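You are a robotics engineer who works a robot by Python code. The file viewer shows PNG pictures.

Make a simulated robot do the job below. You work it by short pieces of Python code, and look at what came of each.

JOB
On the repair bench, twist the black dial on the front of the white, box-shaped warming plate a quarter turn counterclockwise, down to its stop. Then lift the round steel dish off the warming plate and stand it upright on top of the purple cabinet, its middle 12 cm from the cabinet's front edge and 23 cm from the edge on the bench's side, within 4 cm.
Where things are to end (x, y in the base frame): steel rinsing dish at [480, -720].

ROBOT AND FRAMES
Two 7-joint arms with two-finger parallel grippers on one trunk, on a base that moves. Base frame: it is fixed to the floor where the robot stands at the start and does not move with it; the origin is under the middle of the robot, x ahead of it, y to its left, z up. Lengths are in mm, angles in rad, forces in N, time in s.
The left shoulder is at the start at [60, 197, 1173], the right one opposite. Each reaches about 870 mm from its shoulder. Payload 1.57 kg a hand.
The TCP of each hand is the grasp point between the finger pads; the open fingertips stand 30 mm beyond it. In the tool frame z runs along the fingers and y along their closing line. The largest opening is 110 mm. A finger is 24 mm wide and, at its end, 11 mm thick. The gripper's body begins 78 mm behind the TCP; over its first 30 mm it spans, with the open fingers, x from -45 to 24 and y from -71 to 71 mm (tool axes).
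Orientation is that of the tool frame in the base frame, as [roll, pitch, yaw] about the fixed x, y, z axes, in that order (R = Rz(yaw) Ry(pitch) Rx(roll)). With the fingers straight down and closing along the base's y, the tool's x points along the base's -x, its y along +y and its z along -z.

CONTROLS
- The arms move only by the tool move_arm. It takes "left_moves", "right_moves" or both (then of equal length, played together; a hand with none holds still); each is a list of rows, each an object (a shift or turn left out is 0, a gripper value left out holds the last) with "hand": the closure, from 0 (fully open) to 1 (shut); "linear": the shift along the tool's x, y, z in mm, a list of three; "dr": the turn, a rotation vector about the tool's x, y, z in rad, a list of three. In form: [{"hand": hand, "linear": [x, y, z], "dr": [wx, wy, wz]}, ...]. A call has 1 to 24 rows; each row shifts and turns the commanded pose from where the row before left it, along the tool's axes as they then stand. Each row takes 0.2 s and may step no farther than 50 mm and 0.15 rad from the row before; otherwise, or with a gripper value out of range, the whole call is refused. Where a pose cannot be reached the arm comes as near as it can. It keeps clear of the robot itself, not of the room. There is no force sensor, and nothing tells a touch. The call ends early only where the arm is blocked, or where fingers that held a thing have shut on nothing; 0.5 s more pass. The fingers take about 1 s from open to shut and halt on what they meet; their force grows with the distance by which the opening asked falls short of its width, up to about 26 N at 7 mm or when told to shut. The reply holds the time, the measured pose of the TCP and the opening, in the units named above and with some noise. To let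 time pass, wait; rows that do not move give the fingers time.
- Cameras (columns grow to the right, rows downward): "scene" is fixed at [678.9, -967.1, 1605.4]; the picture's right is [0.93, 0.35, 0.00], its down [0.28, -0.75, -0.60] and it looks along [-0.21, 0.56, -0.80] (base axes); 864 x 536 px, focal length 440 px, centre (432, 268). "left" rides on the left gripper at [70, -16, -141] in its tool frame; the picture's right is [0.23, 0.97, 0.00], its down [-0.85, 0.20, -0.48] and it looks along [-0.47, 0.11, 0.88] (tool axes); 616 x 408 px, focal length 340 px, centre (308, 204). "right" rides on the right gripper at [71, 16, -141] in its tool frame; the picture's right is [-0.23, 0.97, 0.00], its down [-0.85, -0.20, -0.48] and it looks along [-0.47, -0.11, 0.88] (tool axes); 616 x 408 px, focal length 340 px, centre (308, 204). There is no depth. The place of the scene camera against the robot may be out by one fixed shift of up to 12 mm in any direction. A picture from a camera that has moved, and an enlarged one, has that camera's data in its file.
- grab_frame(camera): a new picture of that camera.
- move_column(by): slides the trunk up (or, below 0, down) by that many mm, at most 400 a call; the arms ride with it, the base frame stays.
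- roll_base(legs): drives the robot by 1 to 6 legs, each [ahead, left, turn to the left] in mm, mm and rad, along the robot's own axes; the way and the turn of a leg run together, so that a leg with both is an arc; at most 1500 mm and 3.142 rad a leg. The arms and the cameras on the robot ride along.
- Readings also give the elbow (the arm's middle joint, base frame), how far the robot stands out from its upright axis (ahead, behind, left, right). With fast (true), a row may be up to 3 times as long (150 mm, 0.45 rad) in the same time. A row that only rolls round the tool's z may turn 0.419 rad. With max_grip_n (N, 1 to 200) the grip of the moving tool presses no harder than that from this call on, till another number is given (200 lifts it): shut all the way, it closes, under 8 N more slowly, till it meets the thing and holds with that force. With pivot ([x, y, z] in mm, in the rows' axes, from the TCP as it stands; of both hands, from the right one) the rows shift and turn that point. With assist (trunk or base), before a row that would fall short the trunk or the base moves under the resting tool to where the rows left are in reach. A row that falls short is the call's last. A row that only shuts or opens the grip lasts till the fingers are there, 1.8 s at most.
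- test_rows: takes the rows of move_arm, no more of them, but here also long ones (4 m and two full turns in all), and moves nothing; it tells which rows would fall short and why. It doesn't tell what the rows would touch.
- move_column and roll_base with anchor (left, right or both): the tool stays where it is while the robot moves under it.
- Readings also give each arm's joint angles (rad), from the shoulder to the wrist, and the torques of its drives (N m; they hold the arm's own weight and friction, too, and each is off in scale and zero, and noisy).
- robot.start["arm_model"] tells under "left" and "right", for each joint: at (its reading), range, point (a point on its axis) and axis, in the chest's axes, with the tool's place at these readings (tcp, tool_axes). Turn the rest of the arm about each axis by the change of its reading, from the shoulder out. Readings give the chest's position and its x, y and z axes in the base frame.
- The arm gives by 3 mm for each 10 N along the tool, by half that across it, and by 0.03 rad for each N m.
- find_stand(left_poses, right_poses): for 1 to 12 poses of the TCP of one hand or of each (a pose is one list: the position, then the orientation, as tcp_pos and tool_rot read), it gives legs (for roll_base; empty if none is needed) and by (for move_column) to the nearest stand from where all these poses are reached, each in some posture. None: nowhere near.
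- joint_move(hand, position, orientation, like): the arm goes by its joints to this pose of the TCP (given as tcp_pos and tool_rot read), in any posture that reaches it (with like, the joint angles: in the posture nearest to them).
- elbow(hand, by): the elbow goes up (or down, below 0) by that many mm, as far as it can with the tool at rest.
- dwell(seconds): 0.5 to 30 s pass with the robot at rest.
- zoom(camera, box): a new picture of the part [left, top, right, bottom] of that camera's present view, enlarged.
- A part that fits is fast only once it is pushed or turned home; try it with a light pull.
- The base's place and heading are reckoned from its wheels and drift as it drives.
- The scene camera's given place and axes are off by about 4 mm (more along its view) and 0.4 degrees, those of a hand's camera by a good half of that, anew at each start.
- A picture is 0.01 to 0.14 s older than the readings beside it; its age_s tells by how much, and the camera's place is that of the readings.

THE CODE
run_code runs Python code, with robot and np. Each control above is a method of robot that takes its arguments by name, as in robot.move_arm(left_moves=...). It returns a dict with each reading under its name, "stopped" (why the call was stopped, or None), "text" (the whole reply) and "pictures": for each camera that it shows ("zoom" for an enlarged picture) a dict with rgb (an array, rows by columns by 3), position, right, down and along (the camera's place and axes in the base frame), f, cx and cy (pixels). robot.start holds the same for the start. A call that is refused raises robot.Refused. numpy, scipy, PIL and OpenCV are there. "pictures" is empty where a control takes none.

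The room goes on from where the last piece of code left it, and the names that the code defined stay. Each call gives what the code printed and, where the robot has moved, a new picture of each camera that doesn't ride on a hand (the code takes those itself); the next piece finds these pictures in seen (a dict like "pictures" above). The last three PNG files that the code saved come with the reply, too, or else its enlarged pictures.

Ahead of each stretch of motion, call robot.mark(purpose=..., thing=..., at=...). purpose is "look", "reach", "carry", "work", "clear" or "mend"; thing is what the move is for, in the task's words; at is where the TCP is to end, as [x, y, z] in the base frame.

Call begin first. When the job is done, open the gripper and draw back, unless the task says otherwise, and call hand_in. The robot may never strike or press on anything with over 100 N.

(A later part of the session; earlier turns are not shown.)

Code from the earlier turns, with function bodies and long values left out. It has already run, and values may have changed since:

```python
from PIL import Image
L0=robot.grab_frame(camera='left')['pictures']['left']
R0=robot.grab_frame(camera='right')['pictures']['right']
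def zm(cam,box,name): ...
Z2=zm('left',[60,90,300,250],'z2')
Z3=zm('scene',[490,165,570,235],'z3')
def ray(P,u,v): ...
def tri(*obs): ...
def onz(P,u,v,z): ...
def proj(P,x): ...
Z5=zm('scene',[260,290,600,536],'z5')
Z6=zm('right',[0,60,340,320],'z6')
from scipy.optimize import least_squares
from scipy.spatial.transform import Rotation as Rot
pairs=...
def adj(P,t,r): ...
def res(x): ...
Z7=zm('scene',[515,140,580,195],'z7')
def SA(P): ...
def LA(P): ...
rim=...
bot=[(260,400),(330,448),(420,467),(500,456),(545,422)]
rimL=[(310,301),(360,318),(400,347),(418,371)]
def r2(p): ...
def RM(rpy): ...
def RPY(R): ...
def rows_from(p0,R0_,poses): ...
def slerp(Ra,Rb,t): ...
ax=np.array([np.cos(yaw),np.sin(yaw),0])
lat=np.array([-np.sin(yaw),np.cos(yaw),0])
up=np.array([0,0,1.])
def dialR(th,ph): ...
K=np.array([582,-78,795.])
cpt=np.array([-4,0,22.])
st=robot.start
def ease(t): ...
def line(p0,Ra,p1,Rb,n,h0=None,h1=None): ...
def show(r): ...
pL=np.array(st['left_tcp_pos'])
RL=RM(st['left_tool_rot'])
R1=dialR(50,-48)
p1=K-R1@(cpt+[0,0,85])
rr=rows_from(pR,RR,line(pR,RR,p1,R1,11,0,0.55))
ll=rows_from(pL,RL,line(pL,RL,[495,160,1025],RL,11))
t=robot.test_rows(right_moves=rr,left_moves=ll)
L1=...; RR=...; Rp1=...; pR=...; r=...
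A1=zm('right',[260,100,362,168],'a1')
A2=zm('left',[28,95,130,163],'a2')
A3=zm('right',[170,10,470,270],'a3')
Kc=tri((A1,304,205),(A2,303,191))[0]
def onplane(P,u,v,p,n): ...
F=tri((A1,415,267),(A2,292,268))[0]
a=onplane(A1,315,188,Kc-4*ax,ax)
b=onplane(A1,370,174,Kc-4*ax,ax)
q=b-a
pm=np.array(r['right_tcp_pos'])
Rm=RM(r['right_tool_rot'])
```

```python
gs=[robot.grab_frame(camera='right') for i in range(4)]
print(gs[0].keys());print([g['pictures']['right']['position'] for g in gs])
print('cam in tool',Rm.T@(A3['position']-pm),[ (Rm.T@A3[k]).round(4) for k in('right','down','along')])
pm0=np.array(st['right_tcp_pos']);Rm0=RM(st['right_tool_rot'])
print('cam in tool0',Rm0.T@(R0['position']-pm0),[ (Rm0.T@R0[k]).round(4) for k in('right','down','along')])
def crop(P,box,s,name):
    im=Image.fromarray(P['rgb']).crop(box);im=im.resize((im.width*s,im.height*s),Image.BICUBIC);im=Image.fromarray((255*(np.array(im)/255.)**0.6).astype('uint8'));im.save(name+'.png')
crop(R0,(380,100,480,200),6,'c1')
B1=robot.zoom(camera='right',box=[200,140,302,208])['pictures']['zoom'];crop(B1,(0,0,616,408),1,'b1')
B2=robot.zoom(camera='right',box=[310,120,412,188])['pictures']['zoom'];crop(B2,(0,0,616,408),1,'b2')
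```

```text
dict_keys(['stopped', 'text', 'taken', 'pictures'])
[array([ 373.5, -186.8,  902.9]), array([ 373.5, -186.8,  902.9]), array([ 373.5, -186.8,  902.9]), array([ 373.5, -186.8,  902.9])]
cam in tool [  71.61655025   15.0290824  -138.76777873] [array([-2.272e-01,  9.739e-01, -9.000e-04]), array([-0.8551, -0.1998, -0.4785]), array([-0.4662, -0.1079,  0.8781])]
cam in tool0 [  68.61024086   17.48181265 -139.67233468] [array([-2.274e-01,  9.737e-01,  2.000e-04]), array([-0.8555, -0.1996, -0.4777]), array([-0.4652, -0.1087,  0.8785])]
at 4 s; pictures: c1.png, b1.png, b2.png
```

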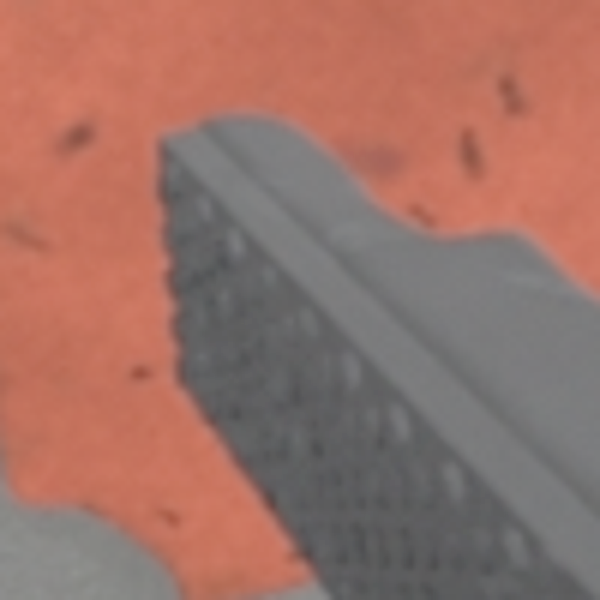

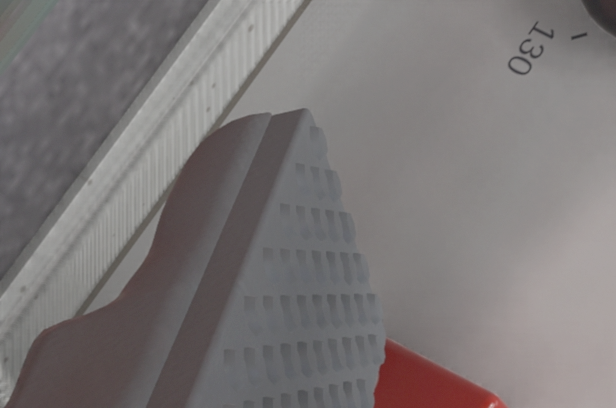

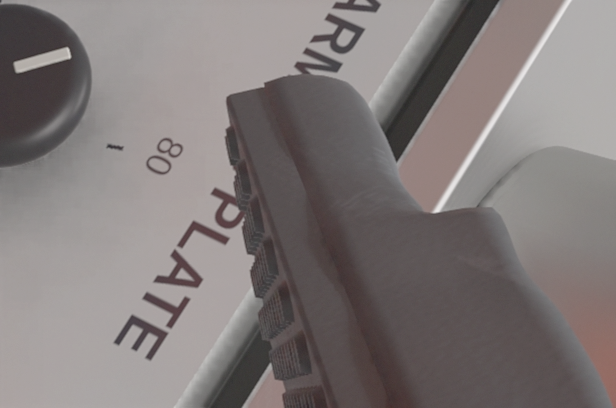

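```python
CT=np.array([71,16,-141.]);CA=np.array([[-.2273,.9738,0],[-.8553,-.1997,-.478],[-.4657,-.1085,.8783]]).T
def toolcam(P):
    Q=dict(P);Q['position']=CT;Q['right'],Q['down'],Q['along']=CA.T;return Q
def tcp_from(P):
    R=Rot.from_matrix(np.c_[P['right'],P['down'],P['along']]@CA.T).as_matrix();return P['position']-R@CT,R
print(tcp_from(A3)[0],pR,RPY(tcp_from(A3)[1]),RPY(RR),tcp_from(R0)[0])
obs=[(B1,306,108,1,-24.85),(B2,227,96,1,24.85),(R0,407.2,122.5,1,55),(Z6,309,173,1,-55),(R0,410,163.3,-1,55),(B1,380,345,-1,-24.85)]
def r3(p):
    x0,y0,z0,w,e=p
    return np.concatenate([(projf(toolcam(P),[x0+sx*w,y0+y+np.sign(y)*e,z0])-[u,v])/P['f']*180 for P,u,v,sx,y in obs])
def projf(P,x):
    d=np.array(x,float)-P['position'];z=d@P['along']
    return np.array([P['cx']+P['f']*(d@P['right'])/z,P['cy']+P['f']*(d@P['down'])/z])
s=least_squares(r3,[0,0,30,12,0]);print(s.x.round(2),s.fun.round(2))
print('speaker',tri((SA(Z3),278,408),(LA(Z2),130,85)),tri((SA(Z3),314,458),(LA(Z2),46,162)),tri((SA(Z3),306,490),(LA(Z2),10,160)))
K=np.array([582.4,-76.8,795.6])
def clear(th,cp,w,phs):
    for ph in phs:
        R=dialR(th,ph);p=K-R@cp
        tips=np.array([p+R@[x,y,30] for x in(-12,12) for y in(-w/2-11,w/2+11)])
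        body=np.array([p+R@[x,y,z] for x in(-24,24) for y in(-71,71) for z in(-78,-135)])
        cam=p+R@CT
        print(ph,'tip gap to face',(10.2-((tips-K)@ax).max()).round(1),'tip minz',tips[:,2].min().round(),'body low',body[body[:,2].argmin()].round(),'2nd',body[np.argsort(body[:,2])[1]].round(),'cam',cam.round())
clear(50,np.array([-6.5,0,24.5]),49,[-48,0,48])
clear(45,np.array([-6.5,0,24.5]),49,[-48,0,48])
```

```text
[ 515.63929832 -141.30811001  849.00280323] [ 514.44835426 -141.87018216  848.1260293 ] [2.17512221 0.44249363 2.65253362] [2.17460959 0.44461336 2.65383365] [ 316.02159403 -404.24510131 1016.5430602 ]
[ 3.47 -2.3  28.59 11.57  1.19] [-0.16 -0.03  0.03  0.07 -0.22  0.18 -0.05 -0.15  0.41  0.75  0.   -0.86]
speaker (array([ 588. , -171.7,  778. ]), [8.7, 8.7]) (array([ 614.4, -201.1,  795.3]), [0.2, 0.2]) (array([ 616.1, -215.7,  795.9]), [0.8, 0.8])
-48 tip gap to face 2.5 tip minz 758.0 body low [ 500. -174.  782.] 2nd [ 538. -194.  803.] cam [ 420. -135.  859.]
0 tip gap to face 2.5 tip minz 779.0 body low [ 498. -154.  855.] 2nd [ 498. -154.  855.] cam [416. -72. 873.]
48 tip gap to face 2.5 tip minz 758.0 body low [487.   8. 782.] 2nd [522.  33. 803.] cam [412. -21. 835.]
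-48 tip gap to face 2.4 tip minz 758.0 body low [ 495. -168.  777.] 2nd [ 530. -191.  800.] cam [ 413. -124.  849.]
0 tip gap to face 2.4 tip minz 779.0 body low [ 494. -154.  847.] 2nd [ 494. -154.  847.] cam [410. -73. 858.]
48 tip gap to face 2.4 tip minz 758.0 body low [483.   2. 777.] 2nd [515.  29. 800.] cam [407. -32. 825.]
at 4 s; pictures: none, as the robot has not moved
```

```python
B3=robot.zoom(camera='left',box=[140,110,242,178])['pictures']['zoom'];crop(B3,(0,0,616,408),1,'b3')
B4=robot.zoom(camera='left',box=[370,155,472,223])['pictures']['zoom'];crop(B4,(0,0,616,408),1,'b4')
B5=robot.zoom(camera='scene',box=[460,160,540,215])['pictures']['zoom'];crop(B5,(0,0,864,536),1,'b5')
pt,Rt=tcp_from(A3)
for y in(-26,26):
  for x in (11.6,-11.6): print(x,y,proj(SA(B5),pt+Rt@np.array([x,y,30])),proj(B5,pt+Rt@np.array([x,y,30])))
```

```text
11.6 -26 [317.5 335.2] [343.1 324.1]
-11.6 -26 [379.  349.8] [404.9 338.6]
11.6 26 [361.5 138.5] [387.6 127.1]
-11.6 26 [424.3 150.1] [450.8 138.7]
at 4 s; pictures: b3.png, b4.png, b5.png
```

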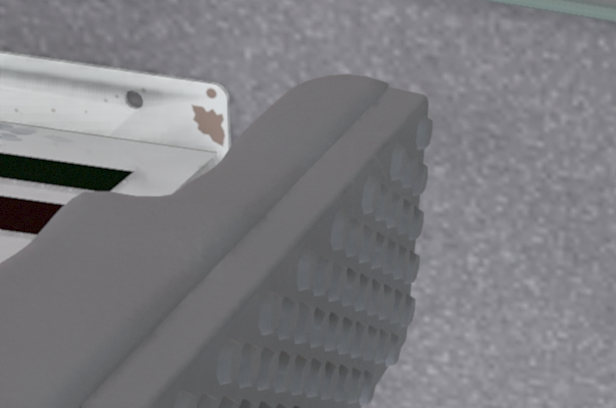

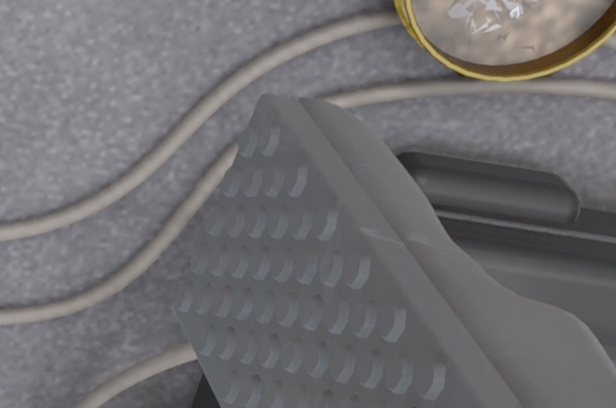

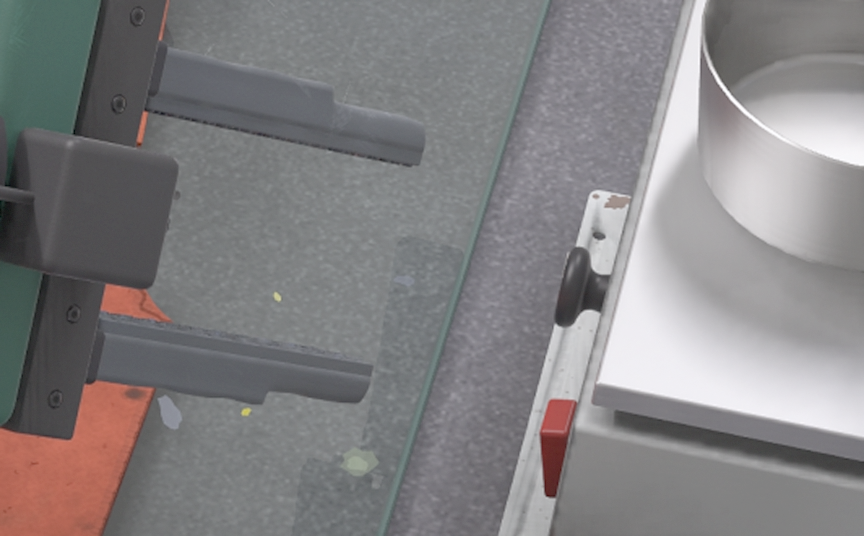

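```python
CTL=np.array([70,-16,-141.]);CAL=np.array([[.2267,.974,0],[-.8556,.1992,-.478],[-.4655,.1085,.8783]]).T
def tcpL(P):
    R=Rot.from_matrix(np.c_[P['right'],P['down'],P['along']]@CAL.T).as_matrix();return P['position']-R@CTL,R
def cal(P,c,x):
    k={'s':0,'l':6,'r':12}[c];M=np.c_[P['right'],P['down'],P['along']]
    return adj(P,M@x[k:k+3],M@x[k+3:k+6])
pts={
'knob':[(A1,'r',304,205),(A2,'l',303,191),(Z3,'s',312,186),(B5,'s',573,287)],
't80':[(A1,'r',415,267),(A2,'l',292,268)],
'pin':[(A1,'r',315,188),(A2,'l',305,178)],
'disp':[(A1,'r',565,43),(A2,'l',502,297),(Z2,'l',436,199)],
'rust':[(A3,'r',312,38),(Z2,'l',562,155),(B3,'l',208,123),(B5,'s',617,202),(Z3,'s',348,120)],
'screw':[(Z2,'l',529,145),(B3,'l',134,99),(B5,'s',599,235)],
'topFL':[(A3,'r',478,110),(Z2,'l',539,265),(Z7,'s',246,139)],
'topFR':[(Z3,'s',330,264),(Z2,'l',65,202)],
'dot1':[(B5,'s',277,297),(L0,'l',221,67),(Rp1,'r',241,6.5),(L1,'l',88,56)],
'dot2':[(B5,'s',246,412),(L0,'l',176,62),(A3,'r',107,94),(L1,'l',42,53)],
'green':[(B5,'s',358,461),(Z2,'l',277,8),(A3,'r',134,171)],
}
for i,(a,b) in enumerate(pairs[6:]): pts['cab%d'%i]=[(a[0],'s',a[1],a[2]),(b[0],'r',b[1],b[2])]
names=list(pts);x0=np.concatenate([tri(*[(P,u,v) for P,c,u,v in pts[n]])[0] for n in names])
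fing=[(P,'r',u,v,tcp_from(P),sx,y) for P,u,v,sx,y in obs]+[(B3,'l',428,97,tcpL(B3),1,-55),(B4,'l',264,94,tcpL(B4),1,55),(B4,'l',178,312,tcpL(B4),-1,55),(B3,'l',408,325,tcpL(B3),-1,-55),(B5,'s',419,166,tcp_from(A3),-1,24.85),(B5,'s',372,366,tcp_from(A3),-1,-24.85)]
def resB(x):
    out=[];w,e,z0=x[18:21]
    def rr_(P,c,u,v,q,sg):
        Q=cal(P,c,x);return (projf(Q,q)-[u,v])/P['f']*((q-Q['position'])@Q['along'])/sg
    for i,n in enumerate(names):
        for P,c,u,v in pts[n]: out+=list(rr_(P,c,u,v,x[21+3*i:24+3*i],1.2 if n.startswith('cab') else 0.7))
    for P,c,u,v,(p,R),sx,y in fing: out+=list(rr_(P,c,u,v,p+R@np.array([sx*w,y+np.sign(y)*e,z0]),0.7))
    sig=np.array([7]*3+[.006]*3+([2,2,3]+[.004]*3)*2)
    return np.r_[out,x[:18]/sig,(w-11.7)/.5,(e-1)/.5,(z0-30)/.7]
sB=least_squares(resB,np.r_[np.zeros(18),11.7,1,30,x0],x_scale='jac');XB=sB.x
print(XB[:18].reshape(3,6).round(4),XB[18:21].round(2),'cost',sB.cost,len(sB.fun),np.abs(sB.fun).max())
for i,n in enumerate(names):print(n,XB[21+3*i:24+3*i].round(1))
cov=np.linalg.inv(sB.jac.T@sB.jac);print(np.sqrt(np.diag(cov))[21:24])
```

```text
[[ 7.68930e+00 -5.00460e+00  2.20361e+01  7.20000e-03  4.00000e-04
   1.04000e-02]
 [-1.71720e+00 -7.46300e-01  1.28200e-01 -7.60000e-03 -6.20000e-03
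   2.06000e-02]
 [ 2.13700e+00  1.90450e+00  9.95790e+00  6.80000e-03  6.60000e-03
   4.00000e-04]] [1.110e+01 2.000e-02 3.011e+01] cost 436.6200759380856 147 11.69034978415009
knob [580.3 -77.4 800.2]
t80 [588.7 -73.6 812.8]
pin [576.1 -76.3 801.8]
disp [587.3 -37.7 812.4]
rust [579.1   9.9 755.6]
screw [577.1  -5.1 755. ]
topFL [589.4   9.7 849.8]
topFR [ 600.2 -165.1  850.3]
dot1 [501.3 -71.  766.3]
dot2 [ 506.4 -116.9  767. ]
green [ 538.  -120.9  762.2]
cab0 [ 351.3 -493.5  662.5]
cab1 [ 378.  -592.9  664.4]
cab2 [ 552.5 -536.8  661.5]
cab3 [ 559.8 -580.4  660.2]
cab4 [ 560.3 -590.2  659.9]
cab5 [ 559.3 -632.1  659.4]
cab6 [ 528.3 -484.2  661. ]
cab7 [ 395.3 -791.7  661.7]
[0.63644033 0.64088762 0.69569505]
at 4 s; pictures: none, as the robot has not moved
```

```python
def fitB():
    global sB,XB,names
    names=list(pts);x0=np.concatenate([tri(*[(P,u,v) for P,c,u,v in pts[n]])[0] for n in names])
    sB=least_squares(resB,np.r_[np.zeros(18),11.7,1,30,x0],x_scale='jac',loss='soft_l1',f_scale=2.0);XB=sB.x
    k=0
    for i,n in enumerate(names):
        print(n,XB[21+3*i:24+3*i].round(1),sB.fun[k:k+2*len(pts[n])].round(1));k+=2*len(pts[n])
    print(sB.fun[k:].round(1));np.set_printoptions(suppress=True);print(XB[:18].reshape(3,6).round(4),XB[18:21].round(2),sB.cost)
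fitB()
crop(L1,(0,20,140,110),5,'c2')
```

```text
knob [581.8 -77.7 800.4] [-0.2 -0.5 -0.3  0.7  0.1  0.3 -0.4 -0.3]
t80 [591.4 -73.6 812.8] [-0.2 -0.7 -0.5  0.4]
pin [578.6 -76.5 801.6] [-0.2 -0.8 -0.5  0.6]
disp [588.8 -37.2 812.6] [-0.2 -0.7 -0.4  0.4 -0.1  0.1]
rust [579.7  10.4 755. ] [ 0.6 -0.9 -0.   0.3 -0.5  0.2  0.1  0.2 -0.1  0.5]
screw [578.   -4.9 754.8] [ 1.2  0.1 -0.9  0.2 -0.2  0.3]
topFL [589.5  10.7 850.4] [ 0.1  0.9  0.8 -0.3 -0.2  0.1]
topFR [ 602.3 -165.2  851. ] [ 0.2 -0.  -0.  -0.2]
dot1 [500.  -69.3 761.9] [ -0.4  -0.1  -3.    1.2   0.8   1.   18.2 -14.9]
dot2 [ 505.2 -115.5  761.8] [ -0.   -0.4  -2.1   0.8   0.4   1.6  20.6 -18.3]
green [ 539.  -121.7  760.6] [-0.2 -0.3  0.4  0.1 -0.3  0.5]
cab0 [ 352.6 -497.8  656.4] [ 1.  -0.2 -0.8 -0.5]
cab1 [ 380.1 -599.2  659.2] [-0.7  0.1  0.5  0.4]
cab2 [ 557.3 -541.7  659.2] [ 0.2 -0.1 -0.2 -0.1]
cab3 [ 564.9 -586.   658. ] [-0.3  0.1  0.3  0.2]
cab4 [ 565.4 -595.9  657.8] [-0.1  0.1  0.1  0.1]
cab5 [ 564.5 -638.6  657.3] [-0.5  0.2  0.5  0.3]
cab6 [ 532.5 -488.2  658.3] [-0.5  0.3  0.5  0.3]
cab7 [ 398.1 -801.7  657.9] [ 1.  -0.  -0.7 -0.5]
[-0.2  0.1 -0.2  0.2 -0.2  0.2 -0.5  0.   0.7  0.9 -0.  -1.3 -0.3 -0.
  0.3 -0.3  0.3 -1.3 -0.5  1.5  0.2 -0.   1.1 -0.6  1.2 -0.9  1.1  0.3
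 -0.   0.3 -0.9  0.1 -1.  -1.2 -0.3  1.3  1.2  1.   1.4  0.3  0.8  0.4
 -0.6 -0.4 -0.4]
[[ 8.5384 -6.3458  7.4355  0.002  -0.0003  0.0019]
 [-1.7872  0.2608 -2.8794 -0.0047 -0.0011  0.0054]
 [ 2.4631  1.9764  4.3126  0.0014  0.0032  0.0014]] [11.38  0.8  29.74] 156.59688591869508
at 4 s; pictures: c2.png
```

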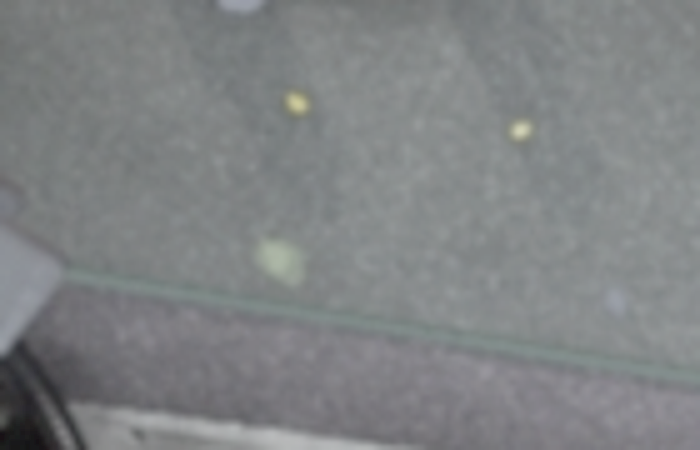

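```python
pts['dot1'][3]=(L1,'l',521/5,20+130/5);pts['dot2'][3]=(L1,'l',297/5,20+103/5);pts['green'].append((L1,'l',281/5,20+261/5))
fitB()
cov=np.linalg.inv(sB.jac.T@sB.jac);print(np.sqrt(np.diag(cov))[21:24])
```

```text
knob [582.  -78.3 800.8] [ 0.1  0.2  0.2  0.   0.2  0.3 -0.4 -0.3]
t80 [591.8 -74.2 813.2] [ 0.  0.  0. -0.]
pin [578.9 -77.1 802. ] [-0. -0. -0.  0.]
disp [588.9 -37.4 813.2] [ 0.  -0.2  0.1 -0.1 -0.3  0.2]
rust [579.6  10.1 755.1] [ 0.6 -0.3 -0.3  0.4  0.1 -0.2  0.   0.1 -0.2  0.4]
screw [578.1  -5.4 755.1] [ 0.8  0.4 -0.6 -0.1 -0.2  0.2]
topFL [589.4  10.8 850.9] [-0.1  0.8  0.7 -0.4 -0.1 -0.1]
topFR [ 602.9 -165.8  851.7] [ 0.5 -0.1 -0.1 -0.5]
dot1 [499.5 -67.9 759.6] [-0.4  0.2  0.8  1.  -0.1 -0.5 -1.   0. ]
dot2 [ 504.8 -114.9  759.7] [-0.3  0.1  1.3  0.3 -0.1  0.2 -0.8 -0. ]
green [ 539.3 -122.   759.8] [-0.   0.2  1.7  0.2  0.   0.7 -0.6 -0.5]
cab0 [ 353.3 -499.6  654.6] [ 1.3 -0.3 -1.  -0.7]
cab1 [ 381.  -601.6  657.9] [-0.6  0.1  0.5  0.3]
cab2 [ 559.1 -543.7  659.2] [ 0.4 -0.2 -0.4 -0.2]
cab3 [ 566.8 -588.2  658.1] [-0.2  0.1  0.2  0.1]
cab4 [ 567.3 -598.2  657.8] [-0.1  0.   0.1  0.1]
cab5 [ 566.5 -641.1  657.4] [-0.6  0.2  0.5  0.3]
cab6 [ 534.2 -489.9  658. ] [-0.3  0.1  0.3  0.2]
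cab7 [ 399.2 -805.5  657.3] [ 0.6 -0.  -0.4 -0.3]
[-0.  -0.  -0.1  0.1 -0.5  0.2  0.2 -0.1  0.4  0.7  0.2 -1.6 -0.6 -0.4
 -0.1 -0.1 -0.2 -1.  -0.9  1.2  0.3 -0.7  0.7 -0.7  1.2 -1.1  0.3 -0.1
 -0.1 -0.3 -0.7  0.5 -1.4 -0.7 -0.4  0.3  1.3  1.   0.6 -0.4  0.4  0.5
 -0.4  0.3 -0.9]
[[ 8.6501 -7.4021  2.3928 -0.0004 -0.0004 -0.0015]
 [-1.3528  0.99   -4.3269 -0.0027 -0.0015  0.0013]
 [ 2.6427  2.0297  1.6605 -0.0014  0.0016  0.0021]] [11.48  1.13 29.34] 18.759847717605766
[0.66115155 0.65242885 0.71556868]
at 4 s; pictures: none, as the robot has not moved
```

```python
K=XB[21:24].copy();cpt=np.array([-6.5,0,24.5]);TH=48
pR,_=tcp_from(A3)
R2=dialR(TH,-48);p2=K-R2@(cpt+[0,0,22])
robot.mark(purpose='reach',thing='black dial of the warming plate',at=[float(v) for v in K-R2@cpt])
r=robot.move_arm(right_moves=rows_from(pR,RR,line(pR,RR,p2,R2,5,0.55,0.655)));show(r);pR,RR=p2,R2
C1=zm('right',[230,110,383,212],'c1');C2=zm('scene',[470,165,550,220],'c2');C3=zm('left',[18,85,120,153],'c3')
print(tcp_from(C1)[0],pR,RPY(tcp_from(C1)[1]),RPY(RR))
print(proj(cal(C1,'r',XB),K),proj(cal(C2,'s',XB),K),proj(cal(C3,'l',XB),K))
pt,Rt=tcp_from(C1);w=r['right_width']/2+1.1
for y in(-w,w):
  for x in (11.5,-11.5): q=pt+Rt@np.array([x,y,29.4]);print(x,y,proj(cal(C1,'r',XB),q),proj(cal(C2,'s',XB),q),proj(cal(C3,'l',XB),q))
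```

```text
stopped None
time 5.0
right_tcp_pos [545.7, -103.7, 821.7]
right_tool_rot [2.164, 0.463, 2.625]
right_width 38.1
right_joint angles [1.232, 1.929, 1.08, 1.955, 0.597, -0.271, -1.625]
right_joint torques [0.17, -10.47, 7.44, 4.22, -0.36, 0.91, 0.06]
right_elbow [183.8, -455.5, 1047.3]
left_tcp_pos [494.3, 160.5, 1026.1]
chest position [2.6, -1.3, 1173.2]
c1 {'position': array([ 403.6, -145.2,  871.3]), 'right': array([0.133 , 0.5503, 0.8243]), 'down': array([ 0.3729, -0.7983,  0.4728]), 'along': array([ 0.9182,  0.2445, -0.3114]), 'f': 1361.2, 'cx': 314.0, 'cy': 376.0, 'age_s': 0.036} (408, 616, 3)
c2 {'position': array([ 678.9, -967.1, 1605.4]), 'right': array([0.9348, 0.355 , 0.    ]), 'down': array([ 0.285 , -0.7503, -0.5965]), 'along': array([-0.2118,  0.5576, -0.8026]), 'f': 4287.0, 'cx': -328.1, 'cy': 1003.8, 'age_s': 0.028} (536, 864, 3)
c3 {'position': array([ 423.2,  145.5, 1165.5]), 'right': array([-0.2266,  0.974 ,  0.0013]), 'down': array([0.8553, 0.1983, 0.4787]), 'along': array([ 0.4661,  0.1096, -0.878 ]), 'f': 2041.8, 'cx': 1742.0, 'cy': 714.0, 'age_s': 0.052} (408, 616, 3)
[ 548.04326452 -103.32713938  820.69558439] [ 547.74032355 -103.22920743  820.97215778] [2.16335478 0.46314484 2.62238886] [2.1605028  0.4642315  2.62169936]
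[309.7 223.1] [474.6 237.5] [363.3 251.3]
11.5 -20.150000000000002 [126.8 182. ] [367.5 294.2] [308.9  85.9]
-11.5 -20.150000000000002 [175.  333.4] [426.9 308. ] [225.7 182.7]
11.5 20.150000000000002 [427.  114.1] [402.1 146.3] [365.7 148.5]
-11.5 20.150000000000002 [458.9 273. ] [462.5 157.9] [277.1 252.2]
at 5 s; pictures: scene, c1.png, c2.png, c3.png
```

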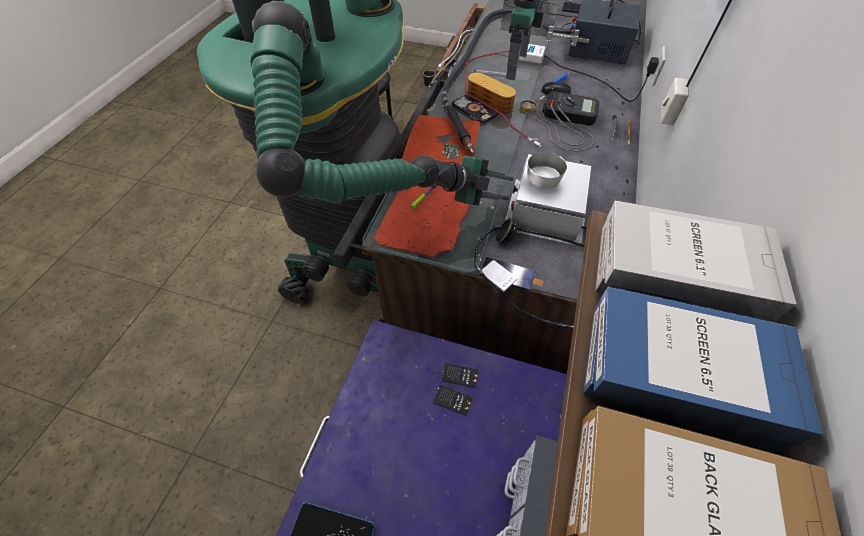

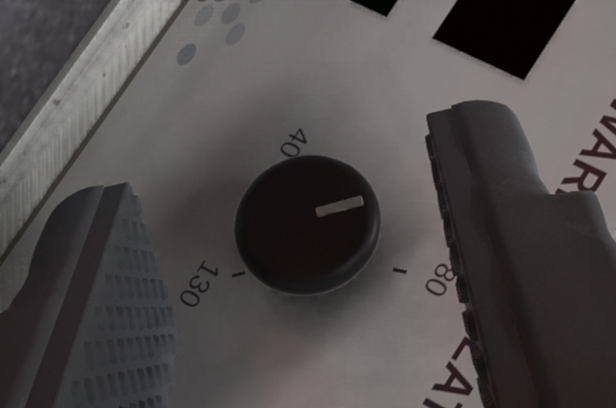

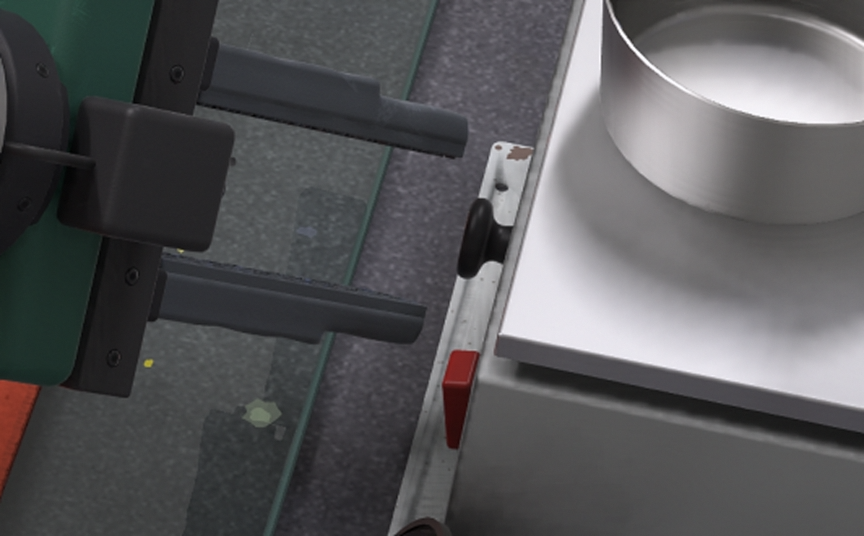

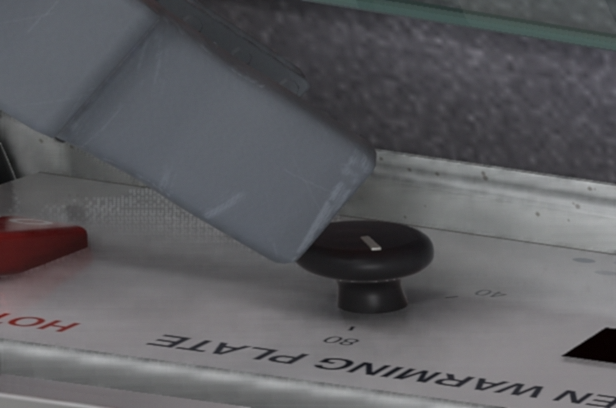

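```python
p3=K-R2@cpt
rows=rows_from(pR,RR,line(pR,RR,p3,R2,3))+[{'hand':1.0}]
r=robot.move_arm(right_moves=rows,max_grip_n=16);show(r);pR=p3
D1=zm('right',[230,130,383,232],'d1');D2=zm('scene',[470,165,550,220],'d2');D3=zm('left',[18,85,120,153],'d3')
print(tcp_from(D1)[0],pR)
def arc(a,b,n):
    out=[]
    for i in range(1,n+1):
        R=dialR(TH,a+(b-a)*ease(i/n));out.append((K-R@cpt,R,None))
    return out
print(robot.test_rows(right_moves=rows_from(pR,RR,arc(-48,52,20)))['text'])
```

```text
stopped None
time 7.1
right_tcp_pos [560.7, -89.5, 811.0]
right_tool_rot [2.165, 0.465, 2.62]
right_width 21.3
right_joint angles [1.175, 1.979, 1.103, 1.888, 0.571, -0.278, -1.618]
right_joint torques [-0.37, -11.66, 7.11, 4.65, -0.22, 0.91, -0.19]
right_elbow [197.4, -442.4, 1035.5]
left_tcp_pos [494.5, 160.6, 1026.0]
chest position [1.7, -0.6, 1172.8]
d1 {'position': array([ 417.5, -129.9,  860.4]), 'right': array([0.1322, 0.5508, 0.8241]), 'down': array([ 0.3681, -0.7992,  0.4751]), 'along': array([ 0.9203,  0.2405, -0.3084]), 'f': 1361.2, 'cx': 314.0, 'cy': 296.0, 'age_s': 0.051} (408, 616, 3)
d2 {'position': array([ 678.9, -967.1, 1605.4]), 'right': array([0.9348, 0.355 , 0.    ]), 'down': array([ 0.285 , -0.7503, -0.5965]), 'along': array([-0.2118,  0.5576, -0.8026]), 'f': 4287.0, 'cx': -328.1, 'cy': 1003.8, 'age_s': 0.043} (536, 864, 3)
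d3 {'position': array([ 423.4,  145.7, 1165.4]), 'right': array([-0.2266,  0.974 ,  0.0011]), 'down': array([0.8554, 0.1984, 0.4785]), 'along': array([ 0.4659,  0.1094, -0.8781]), 'f': 2041.8, 'cx': 1742.0, 'cy': 714.0, 'age_s': 0.033} (408, 616, 3)
[562.28689741 -88.65618553 810.26316616] [561.57780947 -90.08211446 810.03241693]
every row is in reach
at 7 s; pictures: scene, d1.png, d2.png, d3.png
```

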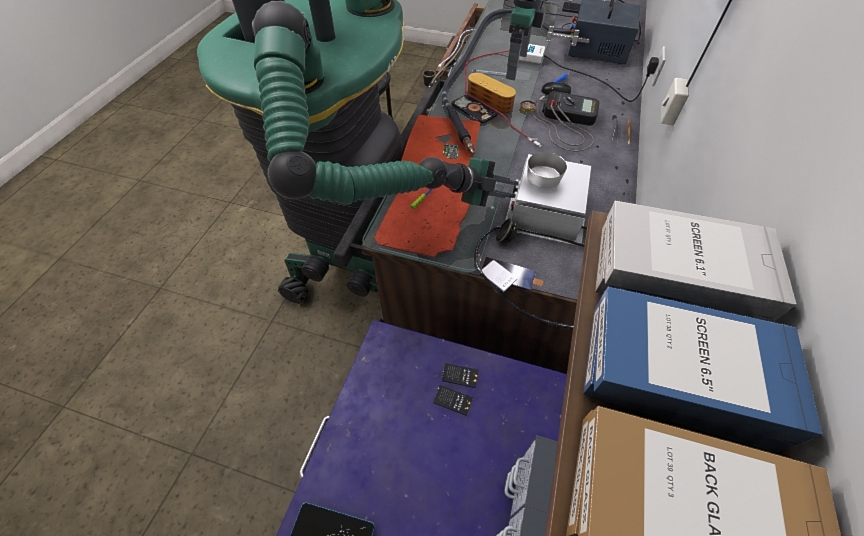

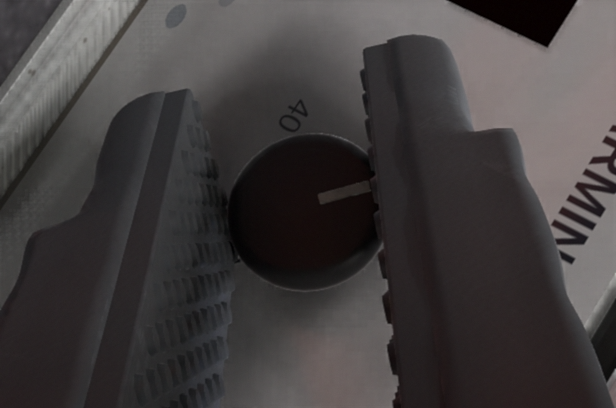

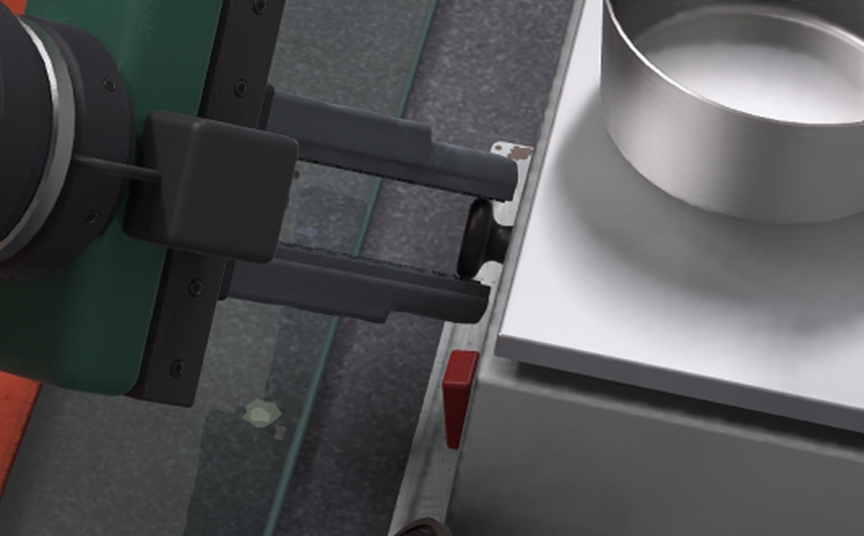

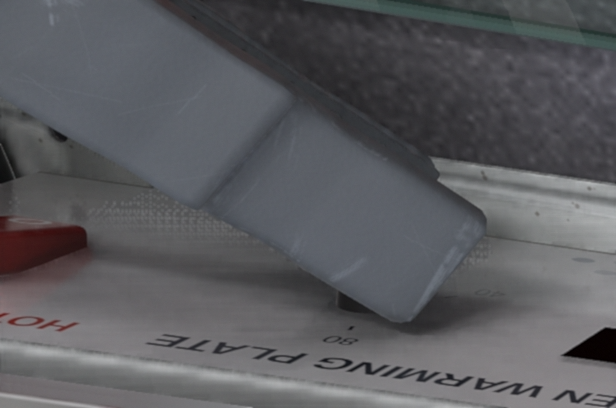

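```python
ps=arc(-48,46,18)
robot.mark(purpose='work',thing='black dial of the warming plate',at=[float(v) for v in ps[-1][0]])
r=robot.move_arm(right_moves=rows_from(pR,RR,ps));show(r);pR,RR=ps[-1][:2]
E1=zm('right',[230,130,383,232],'e1');E2=zm('scene',[440,120,580,230],'e2');E3=zm('left',[18,85,120,153],'e3')
crop(E1,(0,0,616,408),1,'e1')
print(tcp_from(E1)[0],pR,RPY(tcp_from(E1)[1]),RPY(RR))
```

```text
stopped None
time 11.1
right_tcp_pos [558.9, -69.7, 811.9]
right_tool_rot [-2.199, 0.486, -2.496]
right_width 21.7
right_joint angles [0.201, 1.806, 1.075, 1.667, 0.468, -1.798, -1.836]
right_joint torques [-1.56, -14.23, 6.26, 1.49, -1.0, -0.59, -0.17]
right_elbow [360.1, -229.1, 1084.5]
left_tcp_pos [494.4, 161.1, 1025.7]
chest position [2.7, -0.6, 1172.6]
e1 {'position': array([409.3, -26.3, 838.6]), 'right': array([ 0.1121,  0.7982, -0.5918]), 'down': array([0.2776, 0.5468, 0.79  ]), 'along': array([ 0.9541, -0.2528, -0.1602]), 'f': 1361.2, 'cx': 314.0, 'cy': 296.0, 'age_s': 0.044} (408, 616, 3)
e2 {'position': array([ 678.9, -967.1, 1605.4]), 'right': array([0.9348, 0.355 , 0.    ]), 'down': array([ 0.285 , -0.7503, -0.5965]), 'along': array([-0.2118,  0.5576, -0.8026]), 'f': 2143.5, 'cx': 51.9, 'cy': 721.2, 'age_s': 0.036} (536, 864, 3)
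e3 {'position': array([ 424.1,  146.4, 1167.3]), 'right': array([-0.2267,  0.974 ,  0.0022]), 'down': array([0.8566, 0.1983, 0.4765]), 'along': array([ 0.4636,  0.1099, -0.8792]), 'f': 2041.8, 'cx': 1742.0, 'cy': 714.0, 'age_s': 0.027} (408, 616, 3)
[559.75539439 -67.88220262 810.1027243 ] [560.16407788 -69.8648109  810.38617301] [-2.19696543  0.48537108 -2.49717927] [-2.19326774  0.48342811 -2.49702532]
at 11 s; pictures: scene, e2.png, e3.png, e1.png
```

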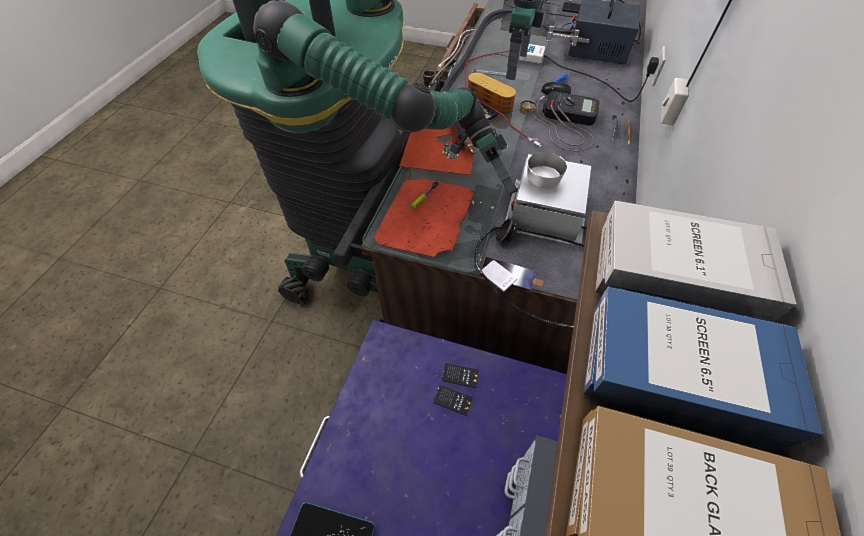

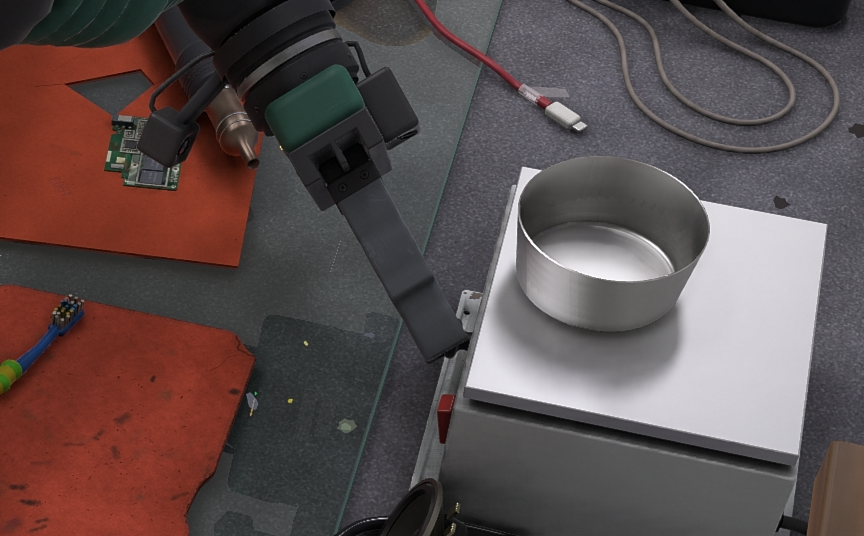

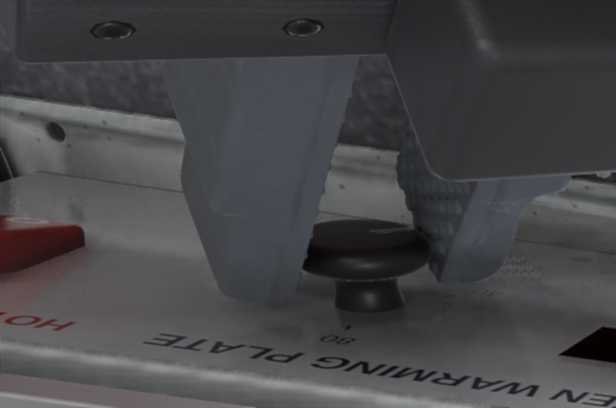

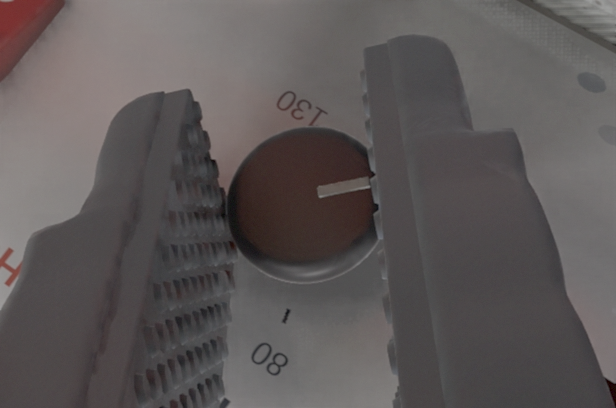

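```python
import cv2
def ptr(P,seed,c='r'):
    g=cv2.GaussianBlur(P['rgb'][:,:,1].astype(np.float32),(0,0),1)
    u,v=seed;sub=g[v-40:v+40,u-45:u+45];th=(g[v,u]+np.percentile(sub,20))/2
    n,lab=cv2.connectedComponents((sub>th).astype('uint8'));ys,xs=np.nonzero(lab==lab[40,45])
    Q=cal(P,c,XB);q=np.array([onplane(Q,x+u-45+.5,y+v-40+.5,K-3.5*ax,ax)-K for x,y in zip(xs,ys)]);q=np.c_[q@lat,q[:,2]]
    m=q.mean(0);w,V=np.linalg.eigh(np.cov(q.T));d=V[:,1]*np.sign(V[:,1]@m)
    return round(float(np.degrees(np.arctan2(*d))),1),m.round(1),np.sqrt(12*w).round(1)
print(ptr(A1,(342,181)),ptr(C1,(340,206)),ptr(D1,(343,192)),ptr(E1,(343,188)))
ZS,ZL,RA3,LL1=cal(Z7,'s',XB),cal(Z2,'l',XB),cal(A3,'r',XB),cal(L1,'l',XB)
def r2(p):
    cx,cy,zr,r,rb=p
    def dd(P,u,v,z):
        o,d=ray(P,u,v);q=o+d*(z-o[2])/d[2];return np.hypot(q[0]-cx,q[1]-cy)
    return [dd(ZS,u,v,zr)-r for u,v in rim]+[dd(ZS,u,v,852)-rb for u,v in bot]+[dd(ZL,u,v,zr)-r for u,v in rimL]
s=least_squares(r2,[640,-50,890,48,44]);print(s.x.round(1),np.round(s.fun,1));DISH=s.x
SS=cal(Z5,'s',XB)
c0=onz(SS,306,67,657);cf=onz(SS,98,535,657);cs=onz(SS,728,183,657)
ef=(cf-c0)/np.linalg.norm(cf-c0);es=(cs-c0)/np.linalg.norm(cs-c0);print(c0,ef,es,c0+120*es+230*ef)
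print('batt',onz(SS,439,246,657),'phone',onz(SS,160,464,665),onz(SS,311,508,665))
def tiltR(tilt,yw):
    t=np.radians(tilt);a=np.radians(yw);f=np.array([np.cos(a),np.sin(a),0]);z=f*np.sin(t)-up*np.cos(t);y=np.array([-np.sin(a),np.cos(a),0]);return np.c_[np.cross(y,z),y,z]
D=DISH[:3].copy();G=np.array([482,-721,657+40.]);dp=np.array([0,0,12.])
for tilt in (25,32,40,46):
  for y0,y1 in ((5,-50),(5,-40)):
    Ra=tiltR(tilt,y0);Rb=tiltR(tilt,y1)
    ps=[(pR-25*RR[:,2],RR,.65),(D-Ra@(dp+[0,0,75]),Ra,0),(D-Ra@dp,Ra,0),(D-Ra@dp+[0,0,45],Ra,0),(np.array([560,-450,900]),slerp(Ra,Rb,.6),0),(G-Rb@dp+[0,0,50],Rb,0),(G-Rb@dp-[0,0,4],Rb,0),(G-Rb@(dp+[0,0,80]),Rb,0)]
    print(tilt,y0,y1,robot.test_rows(right_moves=rows_from(pR,RR,ps))['text'])
```

```text
(45.2, array([3.6, 3.9]), array([1.7, 6.9])) (44.9, array([3.4, 3.9]), array([1.6, 7. ])) (45.3, array([4.2, 5. ]), array([1.6, 6.8])) (-161.7, array([ 8.3, -6.4]), array([9. , 9.2]))
[647.3 -63.2 891.5  47.8  40.8] [ 0.5 -0.4 -0.   0.3  0.1 -0.2  0.2 -0.4  0.4 -0.6 -0.4  0.5  0.5  0.2
  0.2 -0.7 -0.6  0.6  0.5 -0.3 -0.1  0.1 -0.3]
[ 352.9 -501.7  657. ] [ 0.06608733 -0.99781384  0.        ] [0.99775051 0.06703669 0.        ] [ 487.83014812 -723.15278076  657.        ]
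batt [ 567.  -640.5  657. ] phone [ 408.2 -911.9  665. ] [ 546.4 -895.1  665. ]
25 5 -50 every row is in reach
25 5 -40 every row is in reach
32 5 -50 every row is in reach
32 5 -40 every row is in reach
40 5 -50 every row is in reach
40 5 -40 every row is in reach
46 5 -50 every row is in reach
46 5 -40 every row is in reach
at 11 s; pictures: scene
```

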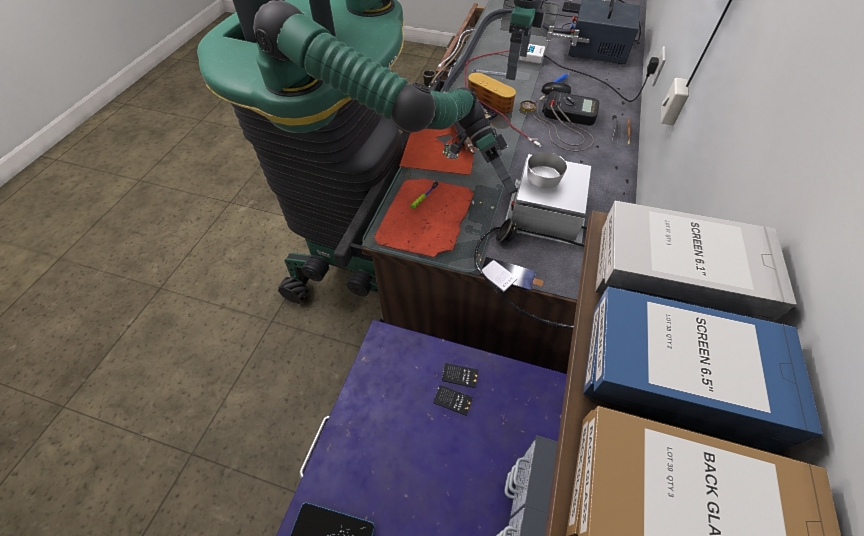

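```python
for P in (D1,E1):
    Q=dict(P);a=P['rgb'].copy();yy,xx=np.mgrid[:a.shape[0],:a.shape[1]];a[xx>364+(yy-184)*0.2]=a[215,320];Q['rgb']=a;print(ptr(Q,(340,190)))
```

```text
(45.3, array([4. , 4.8]), array([1.6, 6.2]))
(134.9, array([ 5.6, -4.1]), array([1.7, 6.3]))
at 11 s; pictures: none, as the robot has not moved
```

```python
from scipy.interpolate import CubicSpline, PchipInterpolator
Ra=tiltR(30,5);dp=np.array([0,0,8.]);pre=D-Ra@(dp+[0,0,70])
back=pR-28*RR[:,2]
sp=PchipInterpolator([0,2.5,7,12],[pR,back,[550,-60,912],pre])
ps=[]
for i in range(1,13):
    t=np.clip((i-2)/10,0,1);ps.append((sp(i),slerp(RR,Ra,ease(t)),0.65*(1-np.clip((i-3)/7,0,1))))
for p,R,h in ps:
    w=110*(1-h)/2;tips=np.array([p+R@[x,y,30] for x in(-12,12) for y in(-w-11,w+11)])
    print(p.round(),round(h,2),'gap to plate front',(8-((tips-K)@ax).max()).round(),'min z',tips[:,2].min().round())
rows=rows_from(pR,RR,ps)
t=robot.test_rows(right_moves=rows);print(t['text'])
if 'every row' in t['text']:
    robot.mark(purpose='clear',thing='black dial of the warming plate',at=[float(v) for v in pR])
    r=robot.move_arm(right_moves=[{'hand':0.65}]);print(r['right_width'],r['stopped'])
    if r['right_width']>33:
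        robot.mark(purpose='reach',thing='round steel dish',at=[float(v) for v in D-Ra@dp])
        r=robot.move_arm(right_moves=rows);show(r);pR,RR=ps[-1][:2]
F1=robot.grab_frame(camera='right')['pictures']['right'];Image.fromarray(F1['rgb']).save('f1.png')
F2=zm('right',[170,60,450,260],'f2');F3=zm('left',[18,85,120,153],'f3')
print(tcp_from(F1)[0],pR)
```

```text
[549. -62. 814.] 0.65 gap to plate front 11.0 min z 771.0
[542. -57. 821.] 0.65 gap to plate front 18.0 min z 778.0
[541. -56. 831.] 0.65 gap to plate front 19.0 min z 788.0
[542. -57. 849.] 0.56 gap to plate front 18.0 min z 803.0
[544. -58. 872.] 0.46 gap to plate front 16.0 min z 824.0
[547. -59. 895.] 0.37 gap to plate front 13.0 min z 845.0
[550. -60. 912.] 0.28 gap to plate front 10.0 min z 863.0
[556. -61. 924.] 0.19 gap to plate front 4.0 min z 878.0
[565. -62. 936.] 0.09 gap to plate front -4.0 min z 893.0
[578. -64. 946.] 0.0 gap to plate front -16.0 min z 906.0
[592. -65. 954.] 0.0 gap to plate front -30.0 min z 919.0
[608. -67. 959.] 0.0 gap to plate front -46.0 min z 927.0
every row is in reach
38.4 None
stopped None
time 15.5
right_tcp_pos [606.2, -66.5, 958.6]
right_tool_rot [-3.14, 0.524, -3.051]
right_width 110.2
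right_joint angles [0.614, 1.752, 1.705, 1.812, 0.96, -1.485, -2.08]
right_joint torques [-0.84, -15.76, 7.98, 1.83, -0.82, 0.15, 0.05]
right_elbow [332.2, -344.5, 1125.7]
left_tcp_pos [494.1, 161.0, 1025.9]
chest position [1.8, 0.7, 1173.8]
f2 {'position': array([ 474.9,  -60.6, 1043.2]), 'right': array([0.1074, 0.9878, 0.1127]), 'down': array([ 0.5161, -0.1523,  0.8429]), 'along': array([ 0.8497, -0.0324, -0.5262]), 'f': 694.2, 'cx': 303.9, 'cy': 293.8, 'age_s': 0.038} (408, 616, 3)
f3 {'position': array([ 423.8,  146.3, 1167.5]), 'right': array([-0.2266,  0.974 ,  0.0022]), 'down': array([0.8564, 0.1982, 0.4768]), 'along': array([ 0.4639,  0.11  , -0.879 ]), 'f': 2041.8, 'cx': 1742.0, 'cy': 714.0, 'age_s': 0.021} (408, 616, 3)
[607.95920796 -64.6704133  956.84793625] [608.43682357 -66.58251372 959.06015983]
at 15 s; pictures: scene, f1.png, f2.png, f3.png
```

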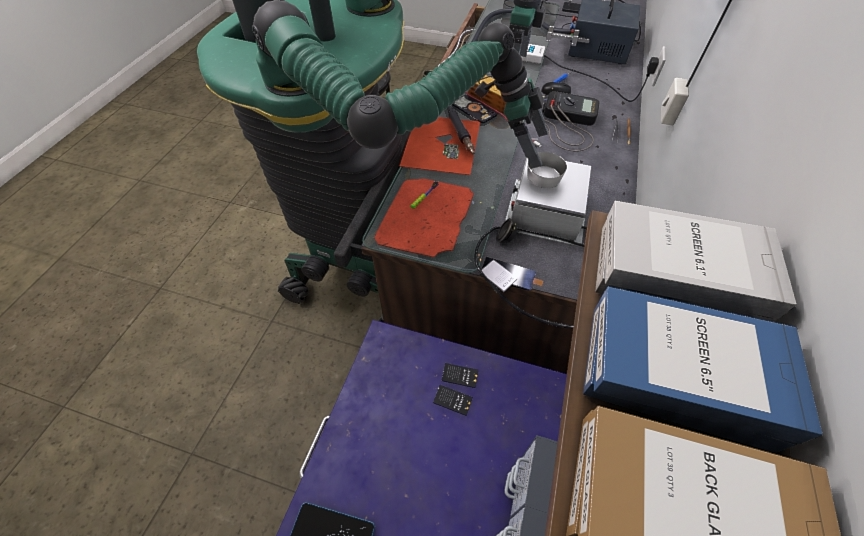

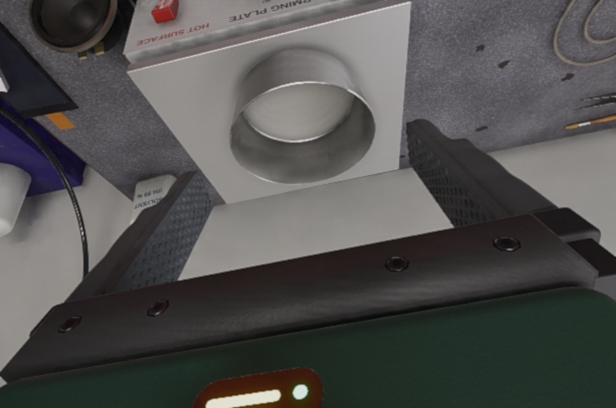

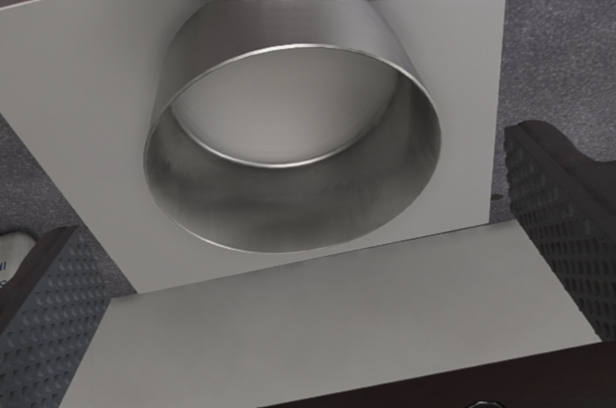

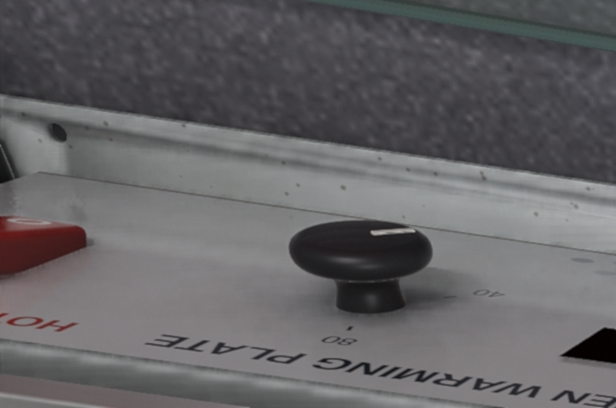

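```python
print(ptr(F3,(392,232),'l'))
rimR=[(144,160),(160,115),(200,77),(250,53),(300,44),(360,51),(410,76),(440,130),(425,185),(380,226),(330,246),(270,253),(210,242),(165,211)]
FR=cal(F2,'r',XB)
def dd(P,u,v,z,c):
    o,d=ray(P,u,v);q=o+d*(z-o[2])/d[2];return np.hypot(q[0]-c[0],q[1]-c[1])
s=least_squares(lambda p:list(r2(p))+[dd(FR,u,v,p[2],p)-p[3] for u,v in rimR],DISH);print(s.x.round(1),np.round(s.fun,1));D2_=s.x
s=least_squares(lambda p:[dd(FR,u,v,891.5,p)-p[2] for u,v in rimR],[647,-63,48]);print(s.x.round(1),np.round(s.fun,1))
```

```text
(-140.8, array([  0.6, -11.4]), array([13.3, 36.1]))
[647.6 -62.4 891.1  47.6  41.3] [ 1.  -0.   0.1  0.3 -0.1 -0.5 -0.1 -0.5  0.3 -0.4 -0.   1.   1.1  0.8
  0.5 -0.3 -0.5  0.4 -0.1 -0.1 -0.2 -0.3 -0.8 -0.5 -0.9 -1.  -0.4  0.
  0.1  0.3  0.3  0.5  0.6  0.1  0.   0.1 -0.6]
[647.5 -61.8  47.5] [ 0.2 -0.3 -0.4  0.   0.3  0.1  0.1 -0.2 -0.1  0.1 -0.2 -0.   0.4 -0.1]
at 15 s; pictures: none, as the robot has not moved
```

```python
Q=cal(F3,'l',XB);q=onplane(Q,415,230.5,K-3.5*ax,ax)-onplane(Q,371,233.5,K-3.5*ax,ax);print('pointer',np.degrees(np.arctan2(q@lat,q[2])))
D=np.array([647.5,-61.9,891.3]);pR=tcp_from(F1)[0];pg=D-Ra@dp
robot.mark(purpose='reach',thing='round steel dish',at=[float(v) for v in pg])
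r=robot.move_arm(right_moves=rows_from(pR,RR,line(pR,RR,pg,Ra,5))+[{'hand':1.0}],max_grip_n=16);show(r);pR,RR=pg,Ra
G1=robot.grab_frame(camera='right')['pictures']['right'];Image.fromarray(G1['rgb']).save('g1.png')
G2=zm('scene',[480,110,620,220],'g2');print(tcp_from(G1)[0],pR)
```

```text
pointer 134.07862499633018
stopped None
time 17.9
right_tcp_pos [641.3, -64.0, 902.7]
right_tool_rot [-3.14, 0.523, -3.048]
right_width 94.7
right_joint angles [0.555, 1.812, 1.632, 1.623, 0.899, -1.347, -2.149]
right_joint torques [-0.23, -16.01, 7.1, 1.79, -0.55, 0.04, -0.01]
right_elbow [335.6, -324.6, 1099.4]
left_tcp_pos [494.2, 161.2, 1025.8]
chest position [3.3, -0.5, 1172.3]
g2 {'position': array([ 678.9, -967.1, 1605.4]), 'right': array([0.9348, 0.355 , 0.    ]), 'down': array([ 0.285 , -0.7503, -0.5965]), 'along': array([-0.2118,  0.5576, -0.8026]), 'f': 2143.5, 'cx': -143.0, 'cy': 769.9, 'age_s': 0.019} (536, 864, 3)
[642.36423941 -64.11456655 900.5971943 ] [643.51522121 -62.24862297 898.22820323]
at 18 s; pictures: scene, g1.png, g2.png
```

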